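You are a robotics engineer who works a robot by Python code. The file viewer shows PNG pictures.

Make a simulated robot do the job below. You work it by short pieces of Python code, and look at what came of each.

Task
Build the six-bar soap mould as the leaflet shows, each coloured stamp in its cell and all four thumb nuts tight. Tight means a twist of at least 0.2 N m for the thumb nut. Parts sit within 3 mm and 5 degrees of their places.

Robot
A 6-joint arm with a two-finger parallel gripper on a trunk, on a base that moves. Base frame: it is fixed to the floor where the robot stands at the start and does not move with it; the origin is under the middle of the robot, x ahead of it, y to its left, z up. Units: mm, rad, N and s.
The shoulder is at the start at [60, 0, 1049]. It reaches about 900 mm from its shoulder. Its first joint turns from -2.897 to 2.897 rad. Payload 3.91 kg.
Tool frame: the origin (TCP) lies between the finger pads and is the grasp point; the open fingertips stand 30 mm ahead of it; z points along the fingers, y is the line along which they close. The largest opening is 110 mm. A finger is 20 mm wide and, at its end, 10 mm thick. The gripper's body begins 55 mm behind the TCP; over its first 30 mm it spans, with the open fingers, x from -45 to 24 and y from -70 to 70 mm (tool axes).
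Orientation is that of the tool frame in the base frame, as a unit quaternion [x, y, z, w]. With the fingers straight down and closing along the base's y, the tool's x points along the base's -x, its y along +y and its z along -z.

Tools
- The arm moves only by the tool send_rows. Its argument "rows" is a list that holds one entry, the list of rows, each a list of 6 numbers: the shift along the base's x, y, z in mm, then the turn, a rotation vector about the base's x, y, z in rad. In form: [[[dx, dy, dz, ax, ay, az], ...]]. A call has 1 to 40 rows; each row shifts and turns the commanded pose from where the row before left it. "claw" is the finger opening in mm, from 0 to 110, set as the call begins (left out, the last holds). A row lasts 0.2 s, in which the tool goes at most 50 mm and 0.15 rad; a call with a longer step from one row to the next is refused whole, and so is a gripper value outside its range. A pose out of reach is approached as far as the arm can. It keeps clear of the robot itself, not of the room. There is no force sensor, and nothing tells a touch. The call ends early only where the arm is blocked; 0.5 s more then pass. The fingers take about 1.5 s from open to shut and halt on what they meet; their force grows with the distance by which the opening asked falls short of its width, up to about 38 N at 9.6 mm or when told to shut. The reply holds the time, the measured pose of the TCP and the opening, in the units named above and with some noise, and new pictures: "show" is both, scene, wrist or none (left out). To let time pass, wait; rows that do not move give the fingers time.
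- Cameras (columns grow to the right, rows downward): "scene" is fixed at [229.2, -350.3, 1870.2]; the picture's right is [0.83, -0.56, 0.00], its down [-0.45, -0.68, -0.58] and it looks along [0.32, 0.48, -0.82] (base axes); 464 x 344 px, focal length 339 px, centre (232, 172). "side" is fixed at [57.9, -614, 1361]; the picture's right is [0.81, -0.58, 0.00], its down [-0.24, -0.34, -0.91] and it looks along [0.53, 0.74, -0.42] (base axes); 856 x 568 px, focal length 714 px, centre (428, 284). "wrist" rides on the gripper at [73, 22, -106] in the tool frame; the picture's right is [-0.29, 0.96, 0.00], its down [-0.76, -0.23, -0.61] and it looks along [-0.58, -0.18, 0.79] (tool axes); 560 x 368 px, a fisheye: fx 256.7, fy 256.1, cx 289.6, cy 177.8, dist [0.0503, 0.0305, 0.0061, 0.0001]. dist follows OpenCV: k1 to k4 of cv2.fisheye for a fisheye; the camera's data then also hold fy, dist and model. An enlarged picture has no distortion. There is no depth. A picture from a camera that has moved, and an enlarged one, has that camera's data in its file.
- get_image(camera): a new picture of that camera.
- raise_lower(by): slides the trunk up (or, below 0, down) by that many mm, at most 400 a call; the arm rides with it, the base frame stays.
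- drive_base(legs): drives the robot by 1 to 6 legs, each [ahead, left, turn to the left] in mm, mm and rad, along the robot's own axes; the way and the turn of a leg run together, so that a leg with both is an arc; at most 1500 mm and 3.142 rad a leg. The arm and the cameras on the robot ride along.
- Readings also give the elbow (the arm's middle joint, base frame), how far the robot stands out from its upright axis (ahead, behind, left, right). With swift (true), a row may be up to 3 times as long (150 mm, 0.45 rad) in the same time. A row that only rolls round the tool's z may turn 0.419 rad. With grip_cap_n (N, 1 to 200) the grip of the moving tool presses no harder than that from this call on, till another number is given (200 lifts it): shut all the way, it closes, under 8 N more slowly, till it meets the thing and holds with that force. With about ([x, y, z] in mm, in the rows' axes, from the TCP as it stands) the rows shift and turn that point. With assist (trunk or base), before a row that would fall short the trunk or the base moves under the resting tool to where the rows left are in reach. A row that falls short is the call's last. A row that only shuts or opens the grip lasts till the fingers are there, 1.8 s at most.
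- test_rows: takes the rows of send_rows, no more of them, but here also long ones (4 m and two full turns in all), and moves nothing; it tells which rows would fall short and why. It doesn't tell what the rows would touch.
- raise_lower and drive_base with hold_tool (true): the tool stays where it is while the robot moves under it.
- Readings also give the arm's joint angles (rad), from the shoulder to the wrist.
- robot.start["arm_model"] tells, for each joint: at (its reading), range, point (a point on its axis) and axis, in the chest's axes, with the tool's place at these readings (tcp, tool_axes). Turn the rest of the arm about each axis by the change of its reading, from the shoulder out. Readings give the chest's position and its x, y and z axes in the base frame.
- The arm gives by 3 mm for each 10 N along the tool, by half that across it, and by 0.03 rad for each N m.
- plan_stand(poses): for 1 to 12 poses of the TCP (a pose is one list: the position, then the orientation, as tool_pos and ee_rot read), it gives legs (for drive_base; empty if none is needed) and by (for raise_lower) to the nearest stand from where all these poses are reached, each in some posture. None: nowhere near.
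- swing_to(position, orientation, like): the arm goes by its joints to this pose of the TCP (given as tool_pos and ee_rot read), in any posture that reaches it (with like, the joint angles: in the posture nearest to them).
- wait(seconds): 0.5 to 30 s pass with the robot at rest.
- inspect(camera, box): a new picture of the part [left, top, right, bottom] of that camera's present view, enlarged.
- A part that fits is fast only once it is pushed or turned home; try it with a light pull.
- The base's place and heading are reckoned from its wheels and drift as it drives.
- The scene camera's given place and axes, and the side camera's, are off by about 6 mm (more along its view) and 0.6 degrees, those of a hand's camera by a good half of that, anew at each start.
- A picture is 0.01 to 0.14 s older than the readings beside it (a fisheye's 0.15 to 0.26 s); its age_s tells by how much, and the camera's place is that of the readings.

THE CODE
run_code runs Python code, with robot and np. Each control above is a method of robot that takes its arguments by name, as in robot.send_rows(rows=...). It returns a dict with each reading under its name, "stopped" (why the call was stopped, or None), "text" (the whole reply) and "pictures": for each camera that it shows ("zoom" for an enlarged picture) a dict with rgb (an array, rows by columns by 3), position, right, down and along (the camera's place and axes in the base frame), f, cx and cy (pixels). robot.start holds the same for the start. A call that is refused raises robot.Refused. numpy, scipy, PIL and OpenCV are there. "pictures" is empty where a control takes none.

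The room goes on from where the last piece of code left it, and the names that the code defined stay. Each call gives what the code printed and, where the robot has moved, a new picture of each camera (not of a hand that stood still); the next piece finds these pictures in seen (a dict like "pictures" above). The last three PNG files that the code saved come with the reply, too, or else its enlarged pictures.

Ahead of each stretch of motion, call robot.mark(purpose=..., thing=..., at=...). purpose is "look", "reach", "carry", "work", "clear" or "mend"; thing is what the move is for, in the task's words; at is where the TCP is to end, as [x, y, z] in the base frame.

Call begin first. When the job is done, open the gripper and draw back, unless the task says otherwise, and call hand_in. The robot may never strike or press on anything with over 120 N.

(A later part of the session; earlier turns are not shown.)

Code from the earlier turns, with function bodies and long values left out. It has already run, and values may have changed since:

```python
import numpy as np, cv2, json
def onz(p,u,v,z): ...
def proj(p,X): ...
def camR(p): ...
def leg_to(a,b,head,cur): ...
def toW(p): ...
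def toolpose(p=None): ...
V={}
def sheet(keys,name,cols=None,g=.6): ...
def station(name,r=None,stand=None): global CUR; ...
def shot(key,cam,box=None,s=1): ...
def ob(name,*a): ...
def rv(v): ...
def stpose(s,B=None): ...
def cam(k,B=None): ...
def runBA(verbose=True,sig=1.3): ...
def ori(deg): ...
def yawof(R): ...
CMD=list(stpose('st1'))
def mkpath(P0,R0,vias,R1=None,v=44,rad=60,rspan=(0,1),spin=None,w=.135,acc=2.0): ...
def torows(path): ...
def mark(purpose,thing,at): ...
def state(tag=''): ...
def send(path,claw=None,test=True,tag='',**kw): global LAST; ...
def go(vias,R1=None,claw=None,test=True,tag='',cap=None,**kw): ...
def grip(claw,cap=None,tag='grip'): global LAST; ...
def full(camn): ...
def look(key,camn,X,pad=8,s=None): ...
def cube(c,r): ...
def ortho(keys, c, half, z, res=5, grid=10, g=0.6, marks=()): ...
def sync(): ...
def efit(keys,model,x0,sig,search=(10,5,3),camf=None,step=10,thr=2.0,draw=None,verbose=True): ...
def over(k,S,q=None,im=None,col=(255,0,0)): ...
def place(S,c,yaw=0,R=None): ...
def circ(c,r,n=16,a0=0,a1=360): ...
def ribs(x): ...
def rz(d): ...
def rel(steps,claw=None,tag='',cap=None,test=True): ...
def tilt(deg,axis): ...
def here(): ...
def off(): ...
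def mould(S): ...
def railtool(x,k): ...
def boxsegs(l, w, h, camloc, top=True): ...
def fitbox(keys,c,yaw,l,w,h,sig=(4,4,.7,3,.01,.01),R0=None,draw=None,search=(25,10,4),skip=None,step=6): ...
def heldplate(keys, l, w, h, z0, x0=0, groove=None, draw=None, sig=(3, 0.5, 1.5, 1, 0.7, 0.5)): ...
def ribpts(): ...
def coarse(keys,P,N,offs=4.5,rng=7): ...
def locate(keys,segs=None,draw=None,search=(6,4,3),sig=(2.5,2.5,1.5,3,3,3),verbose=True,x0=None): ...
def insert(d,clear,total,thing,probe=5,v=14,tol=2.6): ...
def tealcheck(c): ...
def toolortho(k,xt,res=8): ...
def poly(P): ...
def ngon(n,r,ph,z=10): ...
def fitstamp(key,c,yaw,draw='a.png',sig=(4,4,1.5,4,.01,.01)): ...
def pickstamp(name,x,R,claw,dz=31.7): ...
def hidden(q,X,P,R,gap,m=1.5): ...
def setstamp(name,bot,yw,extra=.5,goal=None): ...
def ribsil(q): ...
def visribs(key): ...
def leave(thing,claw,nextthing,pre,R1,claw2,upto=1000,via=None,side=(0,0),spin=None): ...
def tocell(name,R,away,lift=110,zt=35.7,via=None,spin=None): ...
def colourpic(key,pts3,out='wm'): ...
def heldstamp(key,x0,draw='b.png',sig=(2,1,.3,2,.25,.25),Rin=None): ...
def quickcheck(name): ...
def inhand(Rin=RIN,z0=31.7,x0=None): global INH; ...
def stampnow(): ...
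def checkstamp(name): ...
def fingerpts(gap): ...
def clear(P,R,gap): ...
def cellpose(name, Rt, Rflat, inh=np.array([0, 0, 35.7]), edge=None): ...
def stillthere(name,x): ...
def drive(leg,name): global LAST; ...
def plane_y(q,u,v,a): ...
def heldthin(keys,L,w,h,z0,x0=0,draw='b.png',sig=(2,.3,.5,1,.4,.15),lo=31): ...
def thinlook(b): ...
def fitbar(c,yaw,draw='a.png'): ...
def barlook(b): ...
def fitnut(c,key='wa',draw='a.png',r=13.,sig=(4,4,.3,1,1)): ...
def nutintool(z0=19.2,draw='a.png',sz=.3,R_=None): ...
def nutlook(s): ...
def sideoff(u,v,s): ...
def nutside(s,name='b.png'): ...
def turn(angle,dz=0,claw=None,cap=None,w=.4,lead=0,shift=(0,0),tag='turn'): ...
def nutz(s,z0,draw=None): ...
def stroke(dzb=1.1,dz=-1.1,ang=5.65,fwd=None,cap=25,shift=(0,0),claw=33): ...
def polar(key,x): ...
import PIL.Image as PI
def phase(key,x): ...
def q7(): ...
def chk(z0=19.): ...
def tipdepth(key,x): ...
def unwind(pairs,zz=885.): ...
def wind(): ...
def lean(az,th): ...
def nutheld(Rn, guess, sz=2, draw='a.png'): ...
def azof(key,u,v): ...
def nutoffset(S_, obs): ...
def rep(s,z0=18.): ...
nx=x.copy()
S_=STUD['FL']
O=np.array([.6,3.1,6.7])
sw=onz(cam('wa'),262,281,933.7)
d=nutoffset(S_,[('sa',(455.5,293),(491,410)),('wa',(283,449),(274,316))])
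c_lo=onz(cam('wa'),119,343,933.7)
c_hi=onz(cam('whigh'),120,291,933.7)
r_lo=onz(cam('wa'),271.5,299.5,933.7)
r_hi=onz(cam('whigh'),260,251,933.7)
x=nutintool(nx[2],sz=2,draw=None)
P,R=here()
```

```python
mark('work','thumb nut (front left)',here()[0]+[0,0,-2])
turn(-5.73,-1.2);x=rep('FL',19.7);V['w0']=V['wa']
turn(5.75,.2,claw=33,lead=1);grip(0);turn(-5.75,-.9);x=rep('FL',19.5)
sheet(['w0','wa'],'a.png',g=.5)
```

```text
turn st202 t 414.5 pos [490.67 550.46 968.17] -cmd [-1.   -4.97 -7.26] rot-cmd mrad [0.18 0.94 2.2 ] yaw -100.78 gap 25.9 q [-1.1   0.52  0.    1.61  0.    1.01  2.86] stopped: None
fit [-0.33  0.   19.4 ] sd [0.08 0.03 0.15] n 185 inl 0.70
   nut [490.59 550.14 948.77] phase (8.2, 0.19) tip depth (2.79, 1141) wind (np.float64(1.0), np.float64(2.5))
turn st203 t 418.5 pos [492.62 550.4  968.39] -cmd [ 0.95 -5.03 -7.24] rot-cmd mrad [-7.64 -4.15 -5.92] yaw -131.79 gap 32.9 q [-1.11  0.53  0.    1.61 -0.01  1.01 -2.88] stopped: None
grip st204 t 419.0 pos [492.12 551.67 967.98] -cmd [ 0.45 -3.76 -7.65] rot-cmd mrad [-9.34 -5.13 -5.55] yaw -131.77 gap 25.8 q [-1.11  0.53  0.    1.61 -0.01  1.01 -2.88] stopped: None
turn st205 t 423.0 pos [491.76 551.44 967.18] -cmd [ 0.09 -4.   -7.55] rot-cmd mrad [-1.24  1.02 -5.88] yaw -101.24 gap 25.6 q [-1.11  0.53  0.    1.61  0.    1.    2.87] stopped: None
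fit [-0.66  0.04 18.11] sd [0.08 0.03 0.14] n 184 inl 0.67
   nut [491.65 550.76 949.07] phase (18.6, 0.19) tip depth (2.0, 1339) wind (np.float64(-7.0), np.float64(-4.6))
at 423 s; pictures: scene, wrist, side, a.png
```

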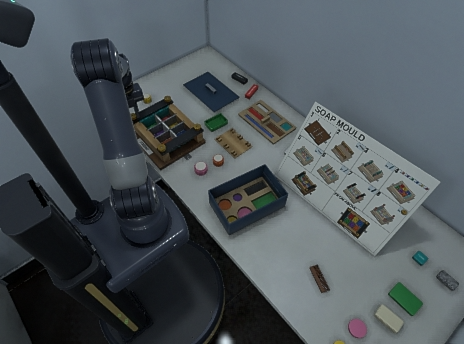

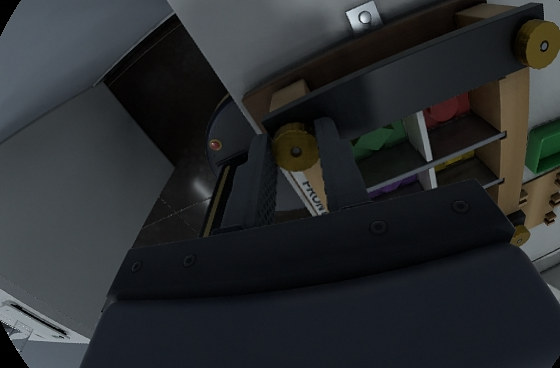

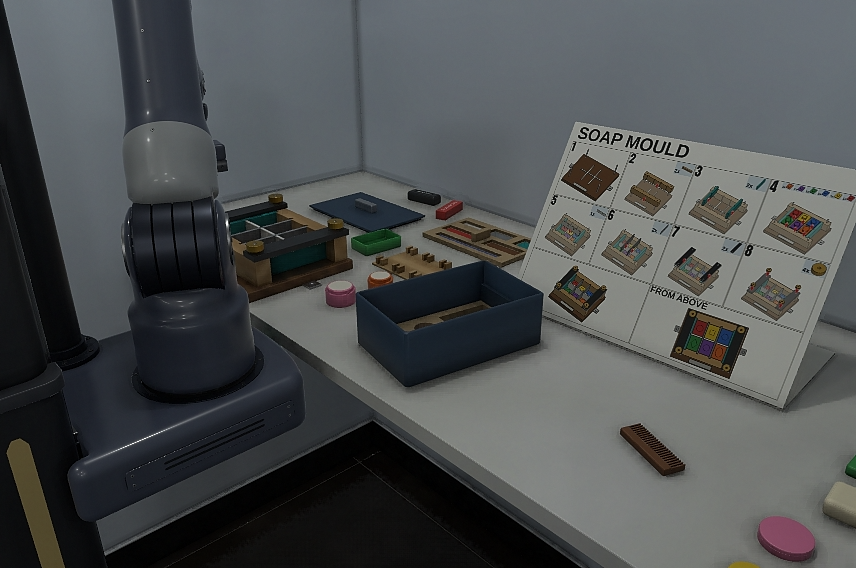

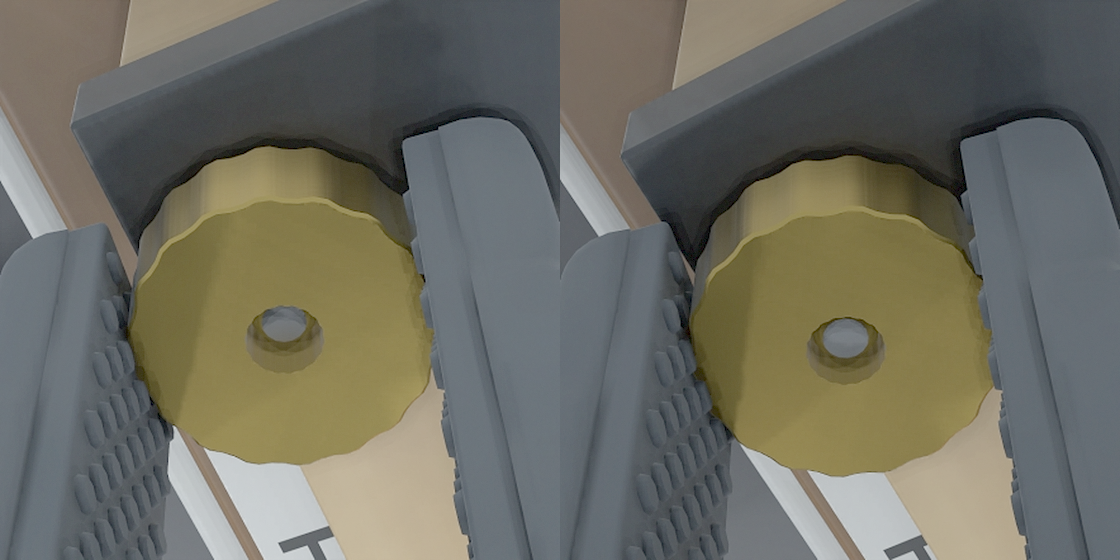

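```python
mark('work','thumb nut (front left)',here()[0]+[0,0,-.5])
turn(5.75,.8,claw=33,lead=1);grip(0);turn(-5.75,-.9);x=rep('FL',19);V['w0']=V['wa']
turn(5.75,.6,claw=33,lead=1);grip(0);turn(-5.75,-.9);x=rep('FL',19)
sheet(['w0','wa'],'a.png',g=.5)
```

```text
turn st206 t 427.1 pos [490.62 552.18 967.68] -cmd [-1.05 -3.25 -7.85] rot-cmd mrad [-4.09 -4.1  -5.91] yaw -131.79 gap 33.2 q [-1.11  0.53  0.    1.61 -0.    1.01 -2.88] stopped: None
grip st207 t 427.9 pos [491.71 550.11 967.63] -cmd [ 0.04 -5.32 -7.9 ] rot-cmd mrad [-6.02 -4.98 -3.72] yaw -131.67 gap 24.5 q [-1.11  0.53  0.    1.61 -0.01  1.01 -2.88] stopped: None
turn st208 t 431.6 pos [491.96 551.31 967.46] -cmd [ 0.29 -4.12 -7.17] rot-cmd mrad [-5.51  0.24 -4.51] yaw -101.16 gap 24.4 q [-1.11  0.53  0.    1.61  0.    1.01  2.87] stopped: None
fit [ 0.01  0.06 18.75] sd [0.09 0.03 0.15] n 167 inl 0.70
   nut [492.01 551.2  948.71] phase (9.8, 0.18) tip depth (1.12, 1376) wind (np.float64(-6.0), np.float64(-4.6))
turn st209 t 436.4 pos [491.08 552.98 966.91] -cmd [-0.59 -2.45 -8.32] rot-cmd mrad [-5.25 -3.15 -2.53] yaw -131.60 gap 33.0 q [-1.11  0.53  0.    1.61 -0.01  1.   -2.88] stopped: None
grip st210 t 437.2 pos [492.43 551.54 966.51] -cmd [ 0.76 -3.89 -8.72] rot-cmd mrad [-6.84 -3.11 -3.95] yaw -131.68 gap 25.2 q [-1.11  0.53  0.    1.61 -0.01  1.01 -2.88] stopped: None
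turn st211 t 440.8 pos [491.52 552.71 965.62] -cmd [-0.15 -2.72 -8.71] rot-cmd mrad [-1.89  1.4  -2.8 ] yaw -101.07 gap 24.8 q [-1.11  0.53  0.    1.61  0.    1.    2.86] stopped: None
fit [-1.25  0.03 18.8 ] sd [0.08 0.03 0.14] n 187 inl 0.72
   nut [491.28 551.45 946.82] phase (16.8, 0.18) tip depth (0.17, 1379) wind (np.float64(-3.0), np.float64(-3.1))
at 441 s; pictures: scene, wrist, side, a.png
```

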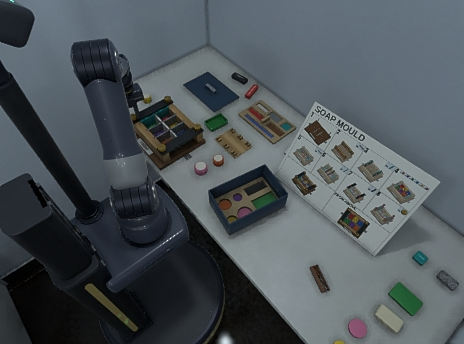

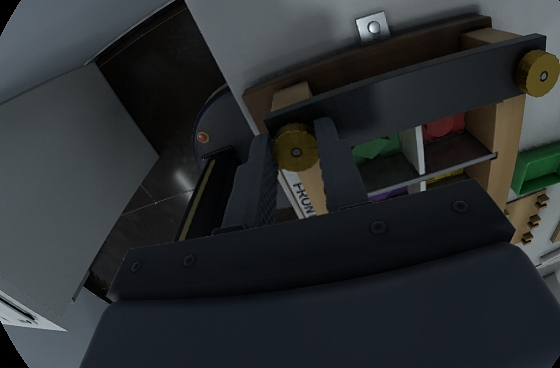

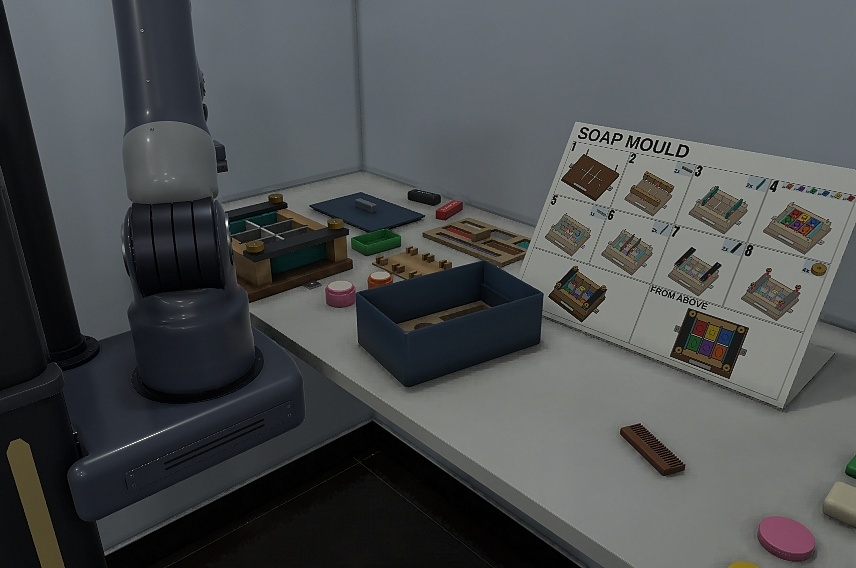

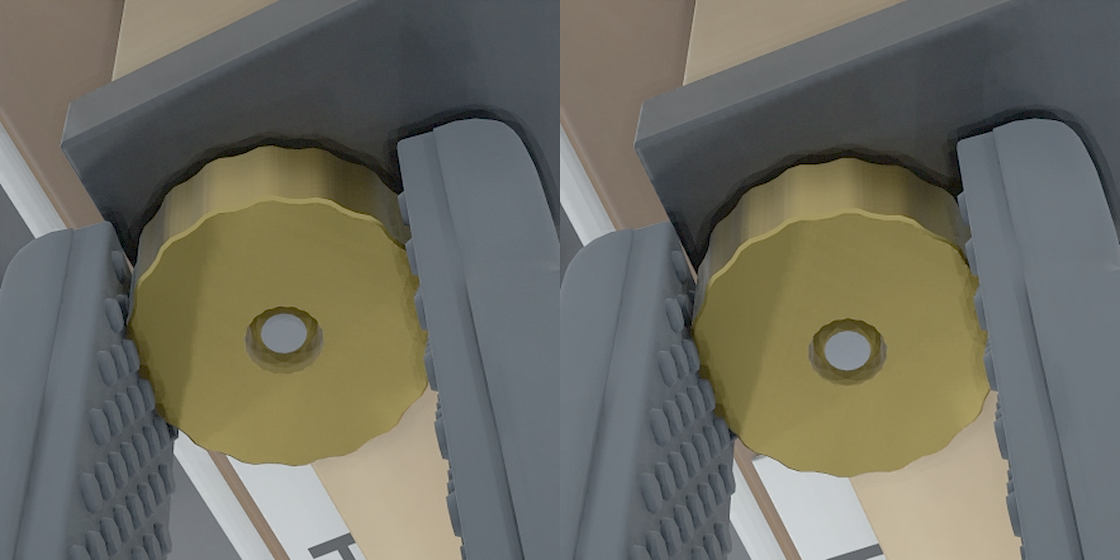

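```python
mark('work','thumb nut (front left)',here()[0]+[0,0,.5])
turn(5.0,1.1,claw=33,lead=1);grip(0);x=rep('FL',19.5)
turn(-3.5,-.4);x=rep('FL',19.5)
turn(-.6,0,w=.2);x=rep('FL',19.5)
sheet(['wa'],'a.png',g=.5)
```

```text
turn st212 t 444.5 pos [491.4  551.59 966.81] -cmd [-0.27 -3.84 -8.62] rot-cmd mrad [-5.36 -0.96  1.88] yaw -174.32 gap 32.7 q [-1.11  0.53  0.    1.61 -0.    1.01 -2.14] stopped: None
grip st213 t 445.0 pos [492.47 551.51 965.76] -cmd [ 0.8  -3.92 -9.67] rot-cmd mrad [-9.11  0.1   1.23] yaw -174.36 gap 24.8 q [-1.11  0.53  0.    1.61 -0.    1.01 -2.14] stopped: None
fit [-0.91  0.18 19.1 ] sd [0.08 0.03 0.14] n 186 inl 0.74
   nut [491.57 551.07 946.67] phase (3.6, 0.18) tip depth (0.18, 1406) wind (np.float64(0.0), np.float64(2.1))
turn st214 t 447.4 pos [491.76 551.52 965.52] -cmd [ 0.1  -3.91 -9.51] rot-cmd mrad [-5.89 -1.25 11.  ] yaw -14.33 gap 25.0 q [-1.11  0.53  0.    1.61 -0.01  1.    1.36] stopped: None
fit [ 1.45 -0.05 19.31] sd [0.08 0.03 0.14] n 187 inl 0.66
   nut [490.37 551.72 946.21] phase (11.9, 0.18) tip depth (-0.26, 1478) wind (np.float64(6.0), np.float64(11.9))
turn st215 t 448.5 pos [491.4  551.23 966.19] -cmd [-0.26 -4.2  -8.84] rot-cmd mrad [-3.64 -4.32  7.59] yaw -48.90 gap 25.0 q [-1.11  0.53  0.    1.61 -0.01  1.    1.96] stopped: None
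fit [ 0.07  0.02 19.07] sd [0.08 0.03 0.14] n 185 inl 0.72
   nut [491.46 551.23 947.12] phase (14.7, 0.2) tip depth (-0.22, 1432) wind (np.float64(5.0), np.float64(7.5))
at 448 s; pictures: scene, wrist, side, a.png
```

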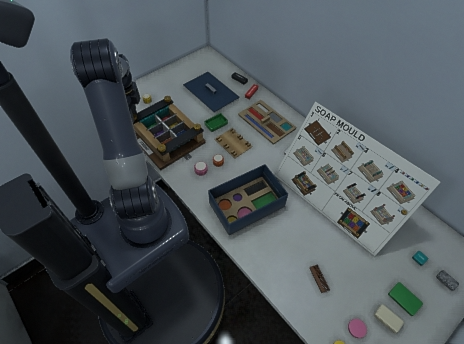

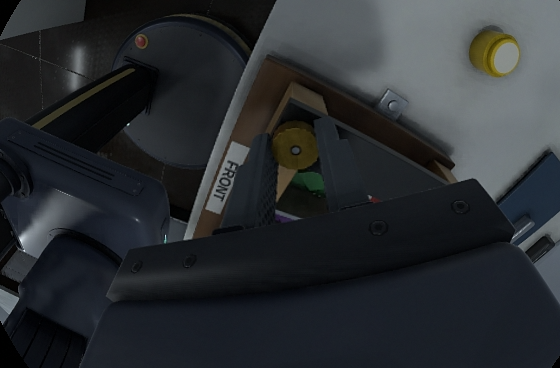

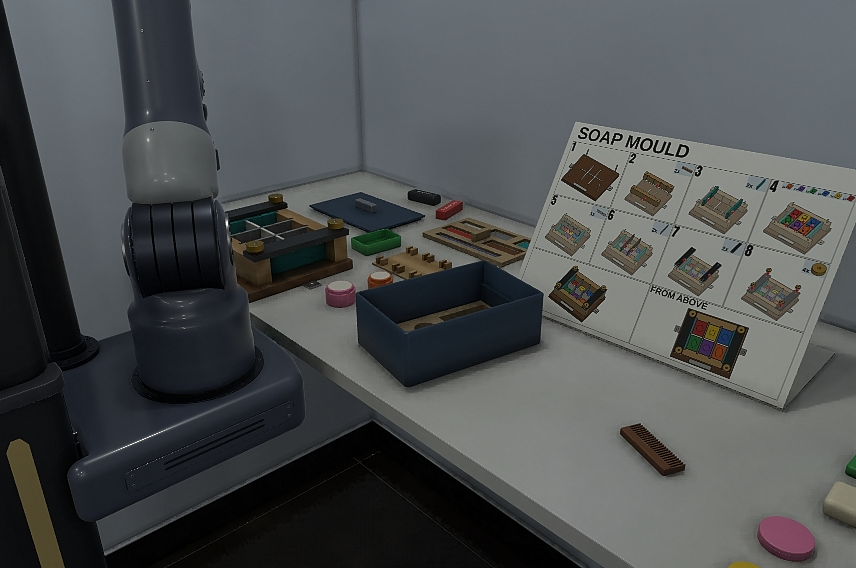

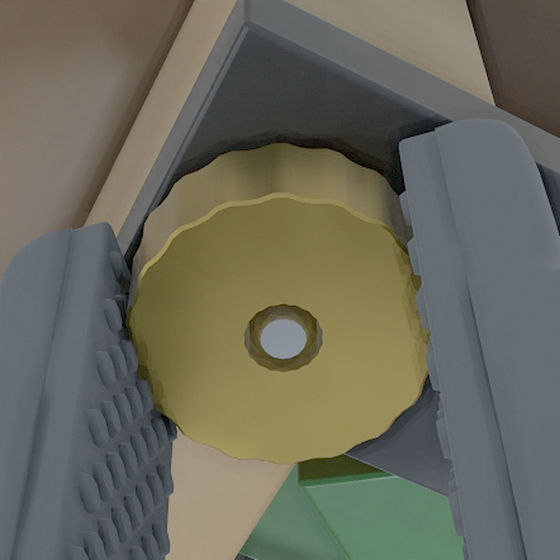

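```python
turn(-np.radians(10),0,w=.1);x=rep('FL',19.2)
```

```text
turn st216 t 449.3 pos [490.98 551.61 965.57] -cmd [-0.68 -3.82 -9.46] rot-cmd mrad [-7.2   1.71 15.2 ] yaw -58.47 gap 25.6 q [-1.11  0.53  0.    1.61 -0.    1.01  2.12] stopped: None
fit [-0.12  0.02 19.2 ] sd [0.08 0.03 0.14] n 185 inl 0.74
   nut [491.03 551.38 946.37] phase (6.2, 0.14) tip depth (-0.19, 1435) wind (np.float64(13.5), np.float64(16.3))
at 449 s; pictures: scene, wrist, side, 1220_zoom.png
```

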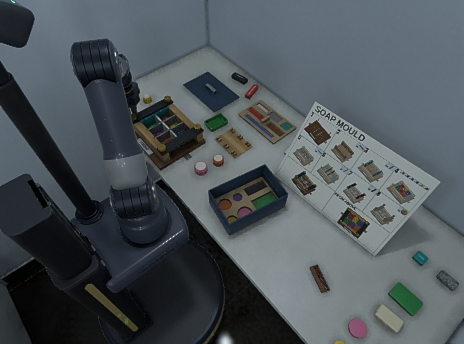

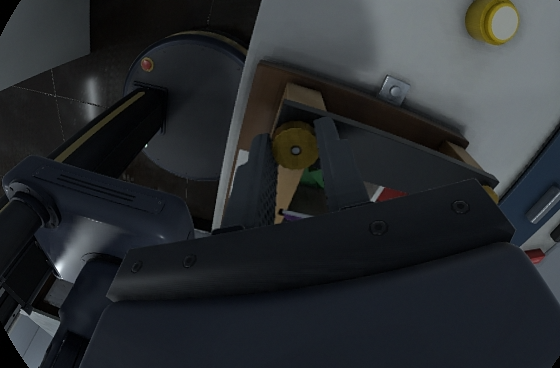

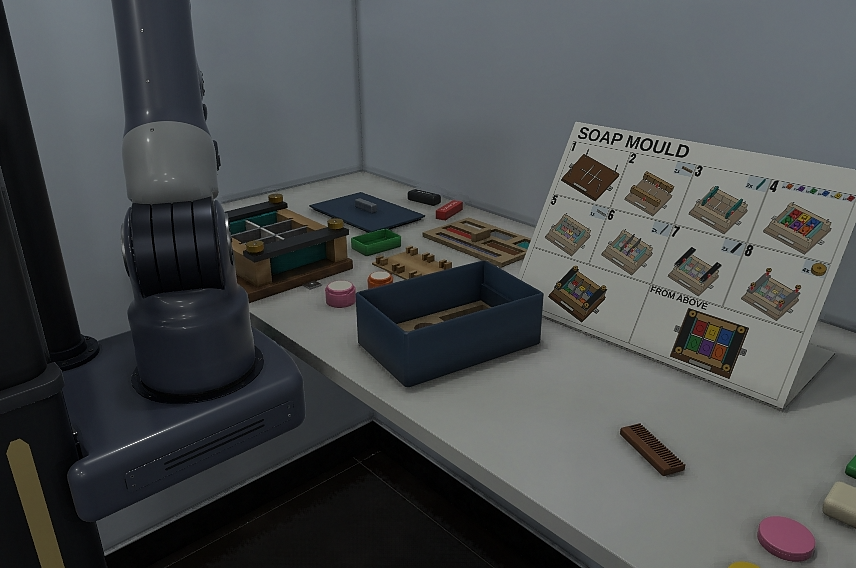

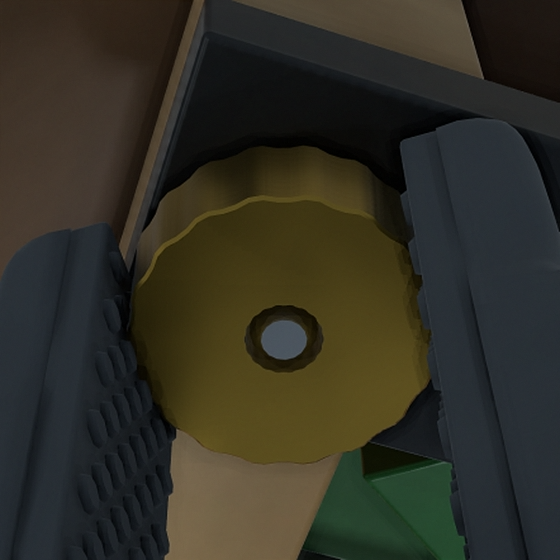

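```python
E=np.array([560.,462,1150])
mark('clear','thumb nut (front left)',E)
grip(45)
go([CMD[0]+[0,0,70],E+O],rad=45,claw=70,acc=3.)
LAST=robot.wait(seconds=.5);state('end')
shot('wa','wrist',[170,0,420,200]);look('da','side',cube([570,449,905],[115,135,45]))
shot('lf','side',[510,115,856,410])
sheet(['wa'],'a.png',g=.55);sheet(['da'],'b.png',g=.6);sheet(['lf'],'c.png',g=.8)
```

```text
grip st217 t 449.8 pos [491.4  553.15 966.85] -cmd [-0.27 -2.28 -8.18] rot-cmd mrad [-0.8  -6.79  0.66] yaw -59.30 gap 45.4 q [-1.11  0.53  0.    1.61 -0.01  1.    2.14] stopped: None
 st218 t 451.9 pos [ 560.76  461.44 1148.43] -cmd [ 0.16 -3.66 -8.27] rot-cmd mrad [ 0.74 -3.27 -0.13] yaw -59.35 gap 70.4 q [-0.84  0.24  0.    1.41 -0.    1.49  1.87] stopped: None
end st219 t 452.4 pos [ 559.8   461.38 1148.14] -cmd [-0.8  -3.72 -8.56] rot-cmd mrad [-1.   -4.98 -2.26] yaw -59.47 gap 70.4 q [-0.84  0.24  0.    1.41 -0.    1.49  1.87] stopped: None
at 452 s; pictures: scene, wrist, side, a.png, b.png, c.png
```

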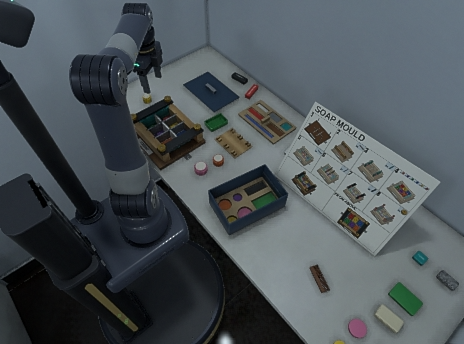

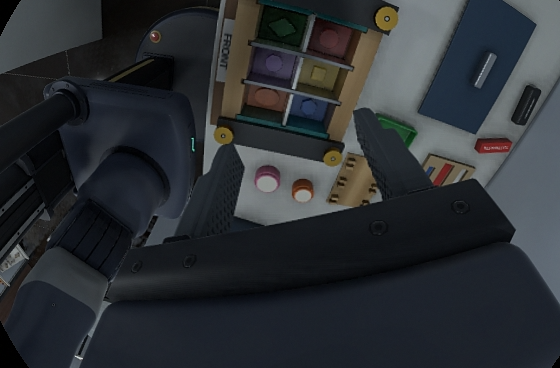

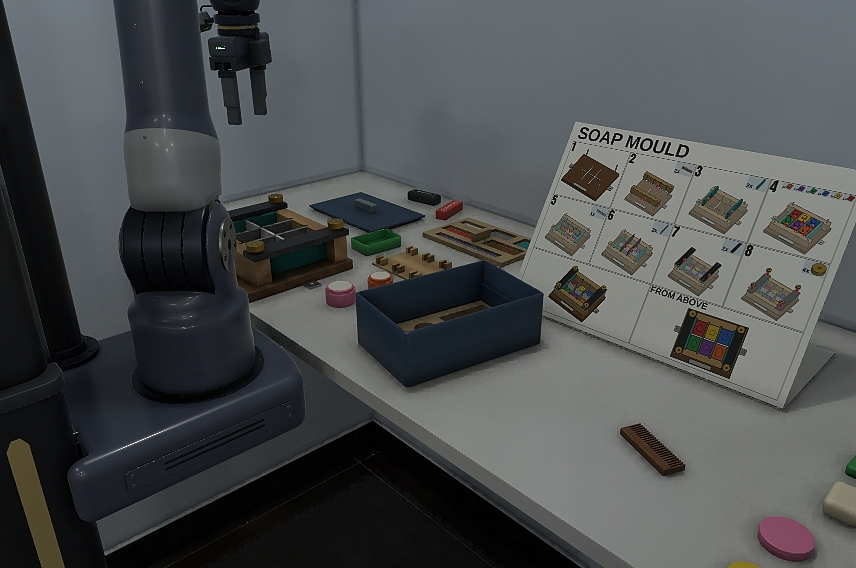

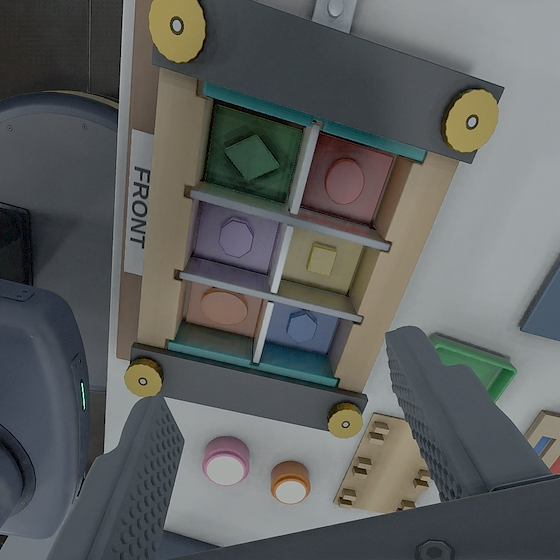

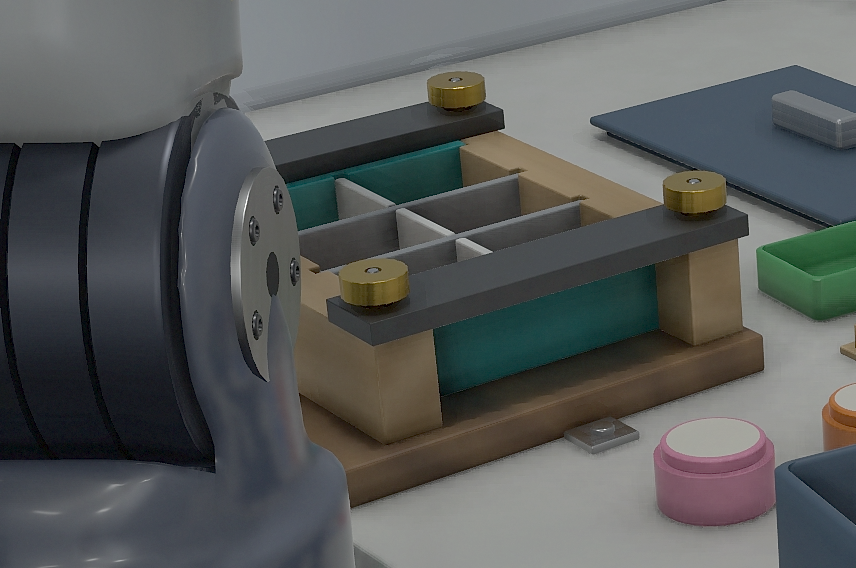

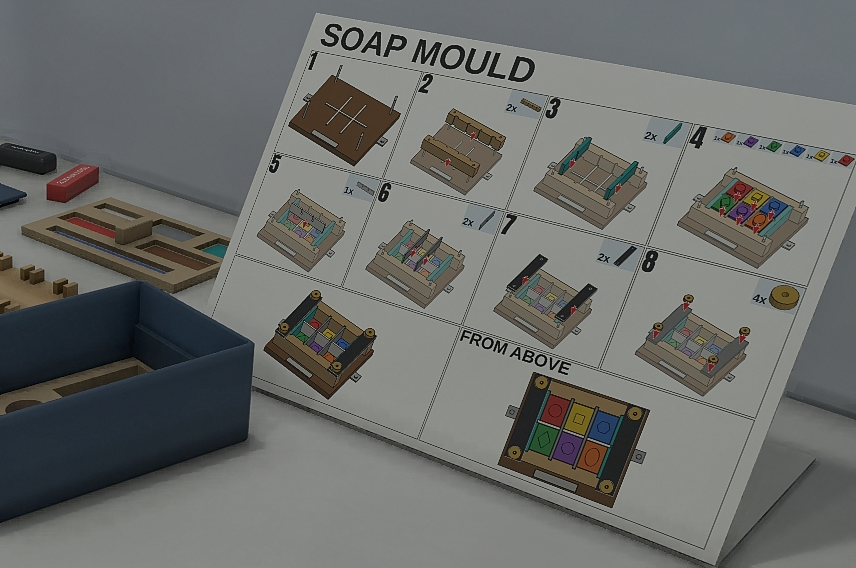

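```python
for s in('BR','BL','FR'): nutz(s,946.8)
a0=robot.start['pictures']['scene']['rgb'];a1=robot.get_image(camera='scene')['pictures']['scene']['rgb']
PI.fromarray(np.hstack([a0,a1])).resize((1856,688),PI.LANCZOS).save('a.png')
shot('lf','side',[660,295,760,385]);sheet(['lf'],'b.png',g=.7)
```

```text
nut top 946.94, gap to bar -0.76
nut top 946.89, gap to bar -0.81
nut top 946.92, gap to bar -0.78
at 452 s; pictures: a.png, b.png
```

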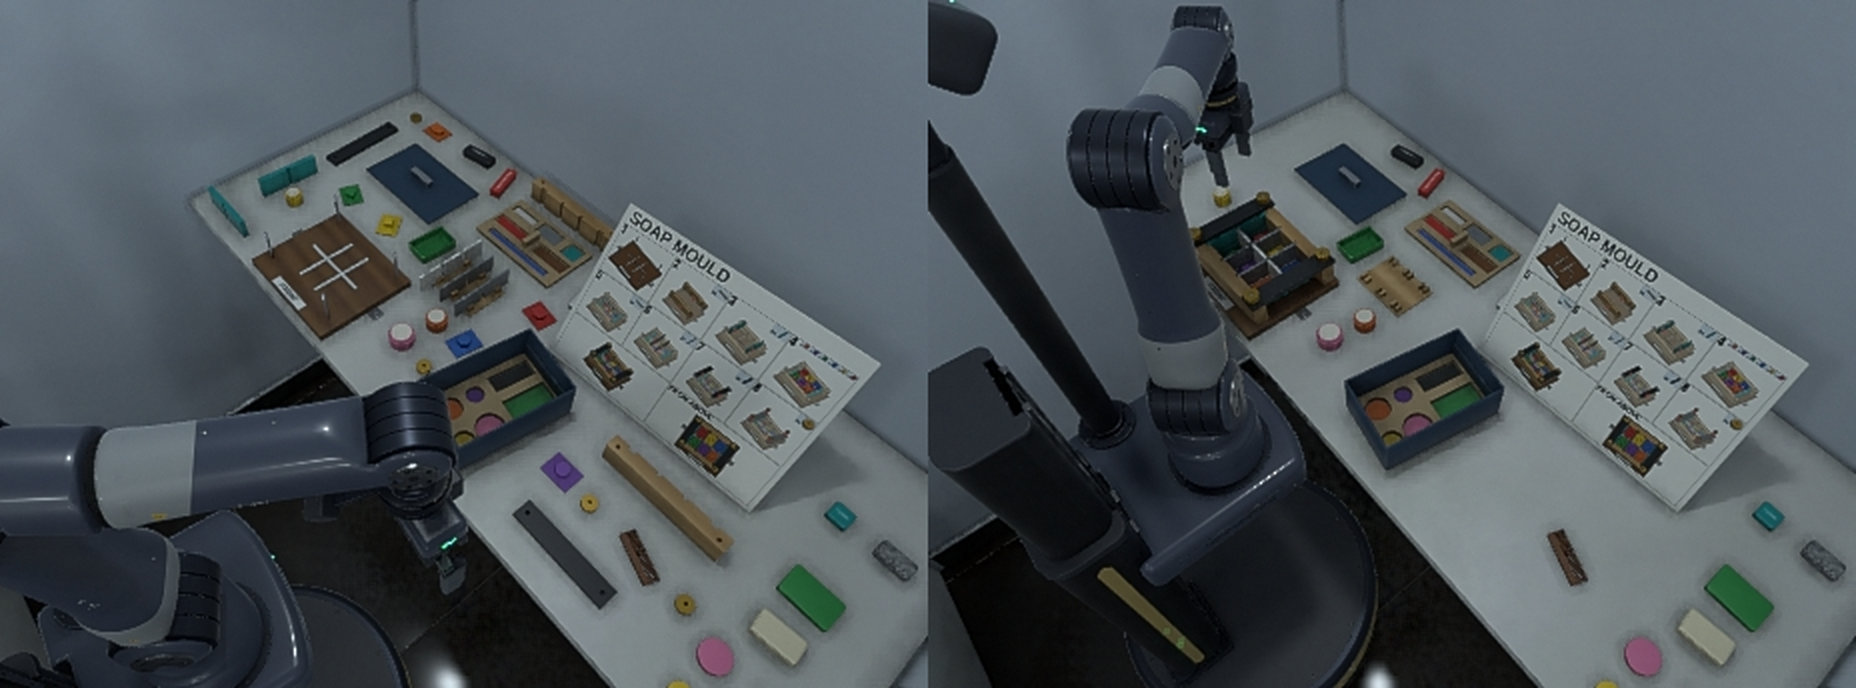

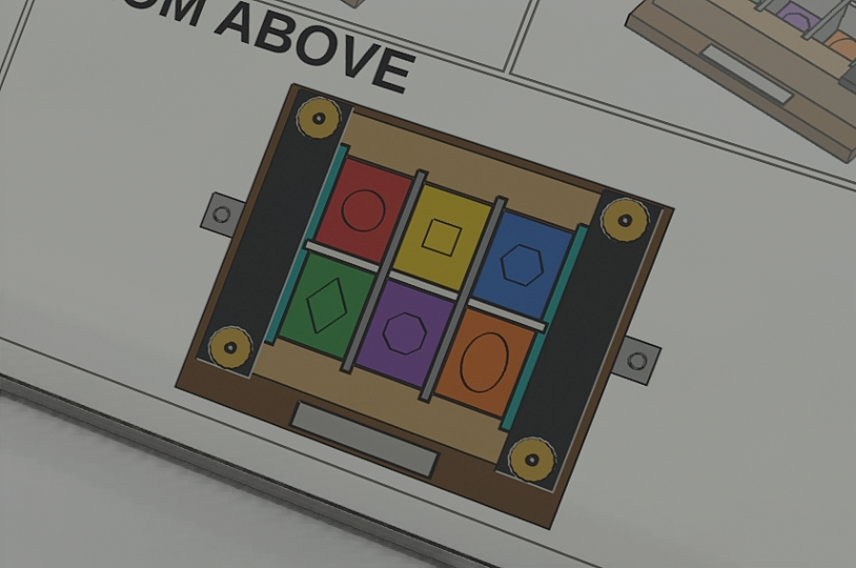

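```python
look('wb','wrist',cube([569.6,451.5,885],[70,90,5]))
q=cam('wb');aa,bb=np.meshgrid(np.arange(645,494,-.2),np.arange(546,356,-.2),indexing='ij')
uv=proj(q,np.stack([aa.ravel(),bb.ravel(),np.full(aa.size,888.)],1)).reshape(*aa.shape,2).astype(np.float32)
im=cv2.remap(V['wb']['rgb'],uv[...,0],uv[...,1],cv2.INTER_CUBIC)
PI.fromarray((255*(im/255)**.5).astype(np.uint8)).save('a.png')
M=cv2.getPerspectiveTransform(np.float32([[319,118],[626,220],[532,459],[230,347]]),np.float32([[0,0],[975,0],[975,777],[0,777]]))
PI.fromarray((255*(cv2.warpPerspective(V['lf']['rgb'],M,(975,777),flags=cv2.INTER_CUBIC)/255)**.6).astype(np.uint8)).save('b.png')
```

```text
at 452 s; pictures: a.png, b.png
```

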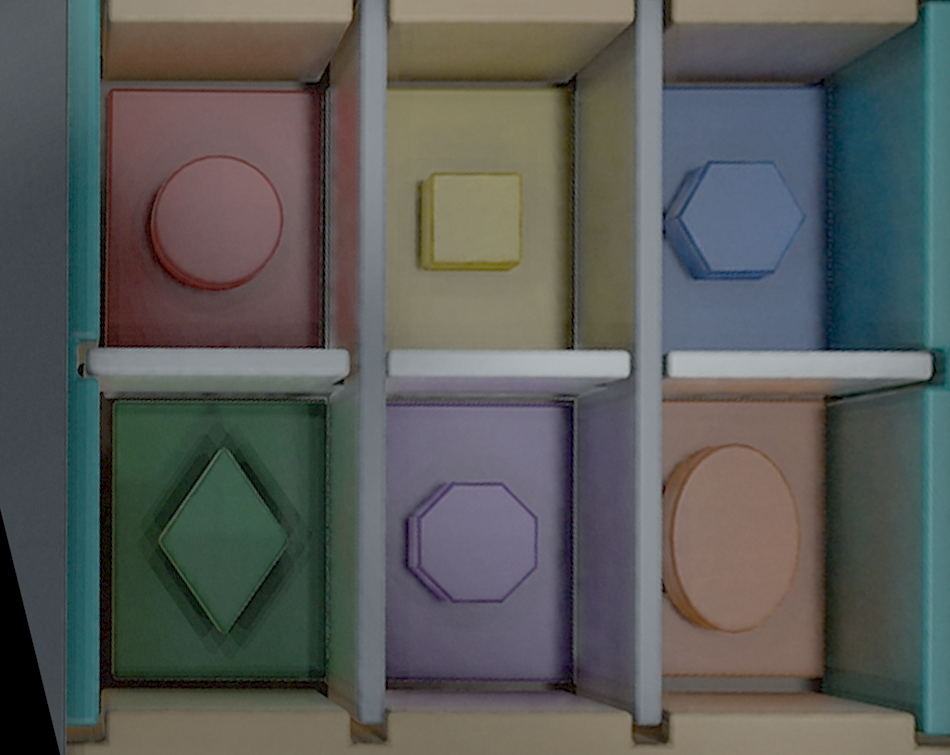

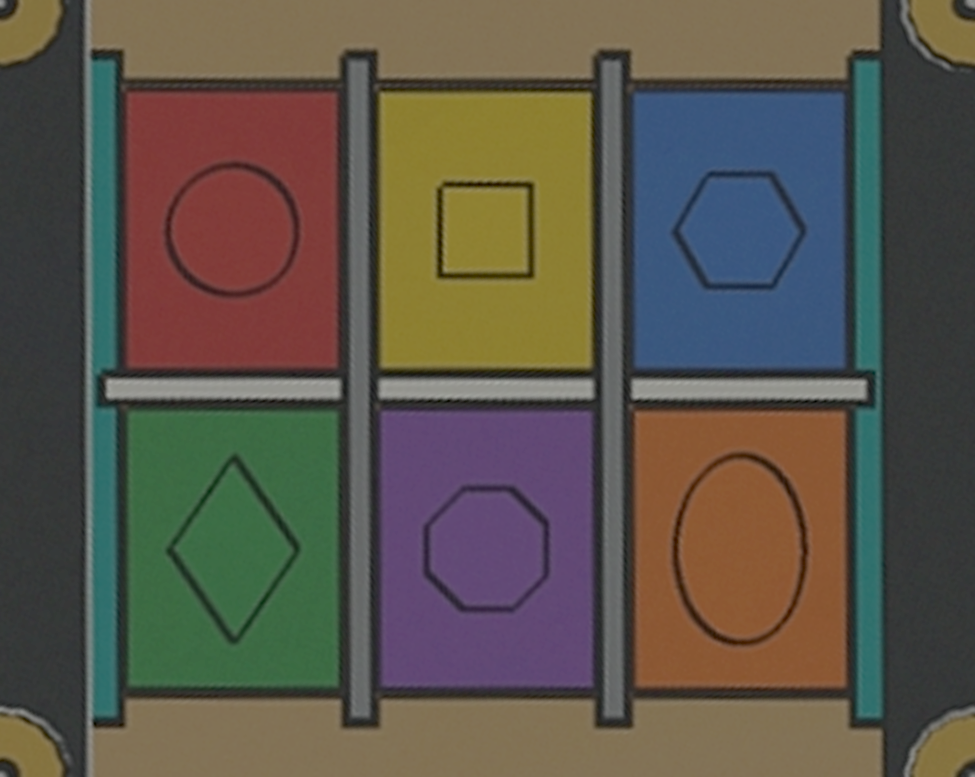

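```python
look('wb','wrist',cube([569.6,451.5,923],[90,100,1]))
q=cam('wb');aa,bb=np.meshgrid(np.arange(665,474,-.2),np.arange(571,331,-.2),indexing='ij')
uv=proj(q,np.stack([aa.ravel(),bb.ravel(),np.full(aa.size,923.)],1)).reshape(*aa.shape,2).astype(np.float32)
im=cv2.remap(V['wb']['rgb'],uv[...,0],uv[...,1],cv2.INTER_CUBIC)
PI.fromarray((255*(im/255)**.5).astype(np.uint8)).save('a.png')
```

```text
at 452 s; pictures: a.png
```

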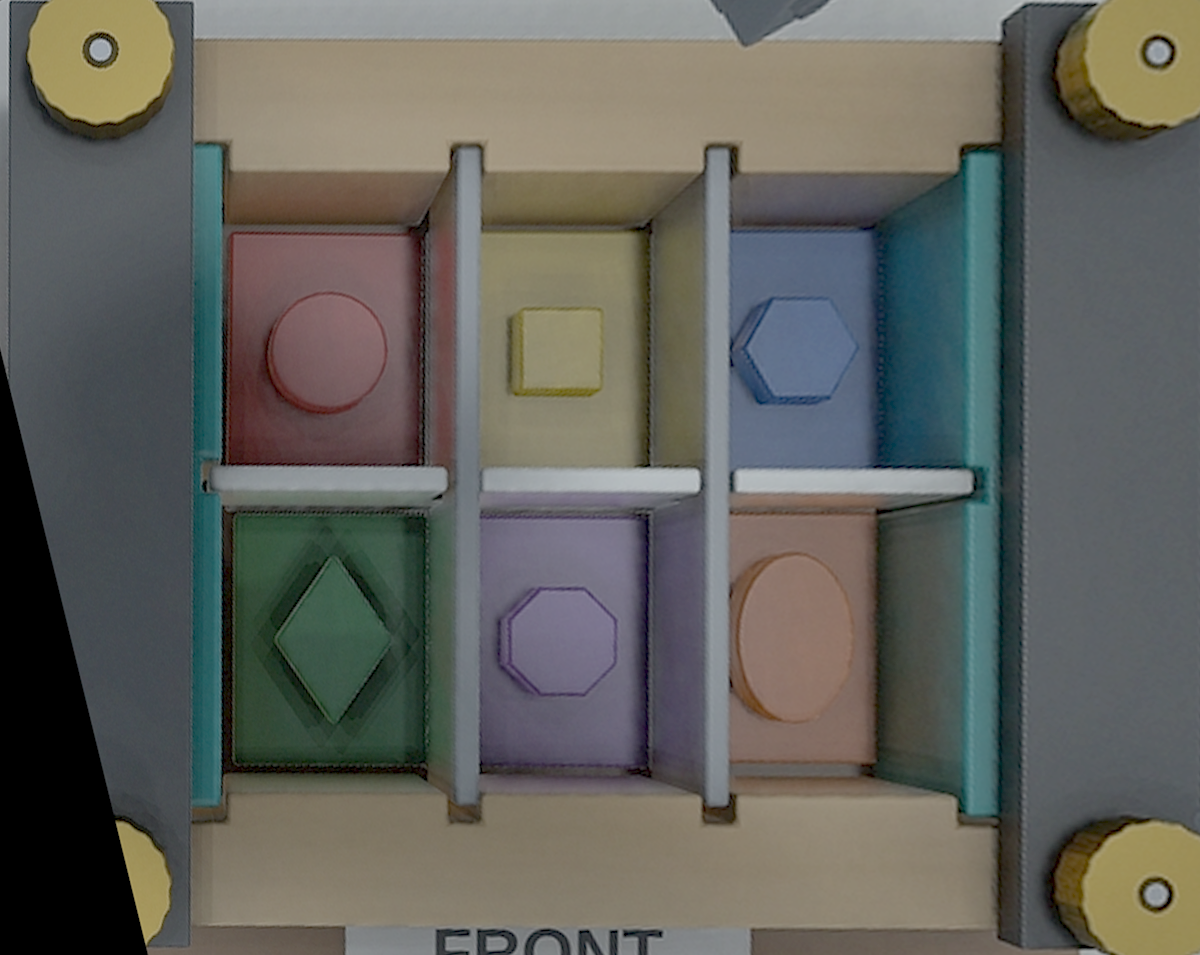

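Request:
hand_in()

```text
Handed in.
```

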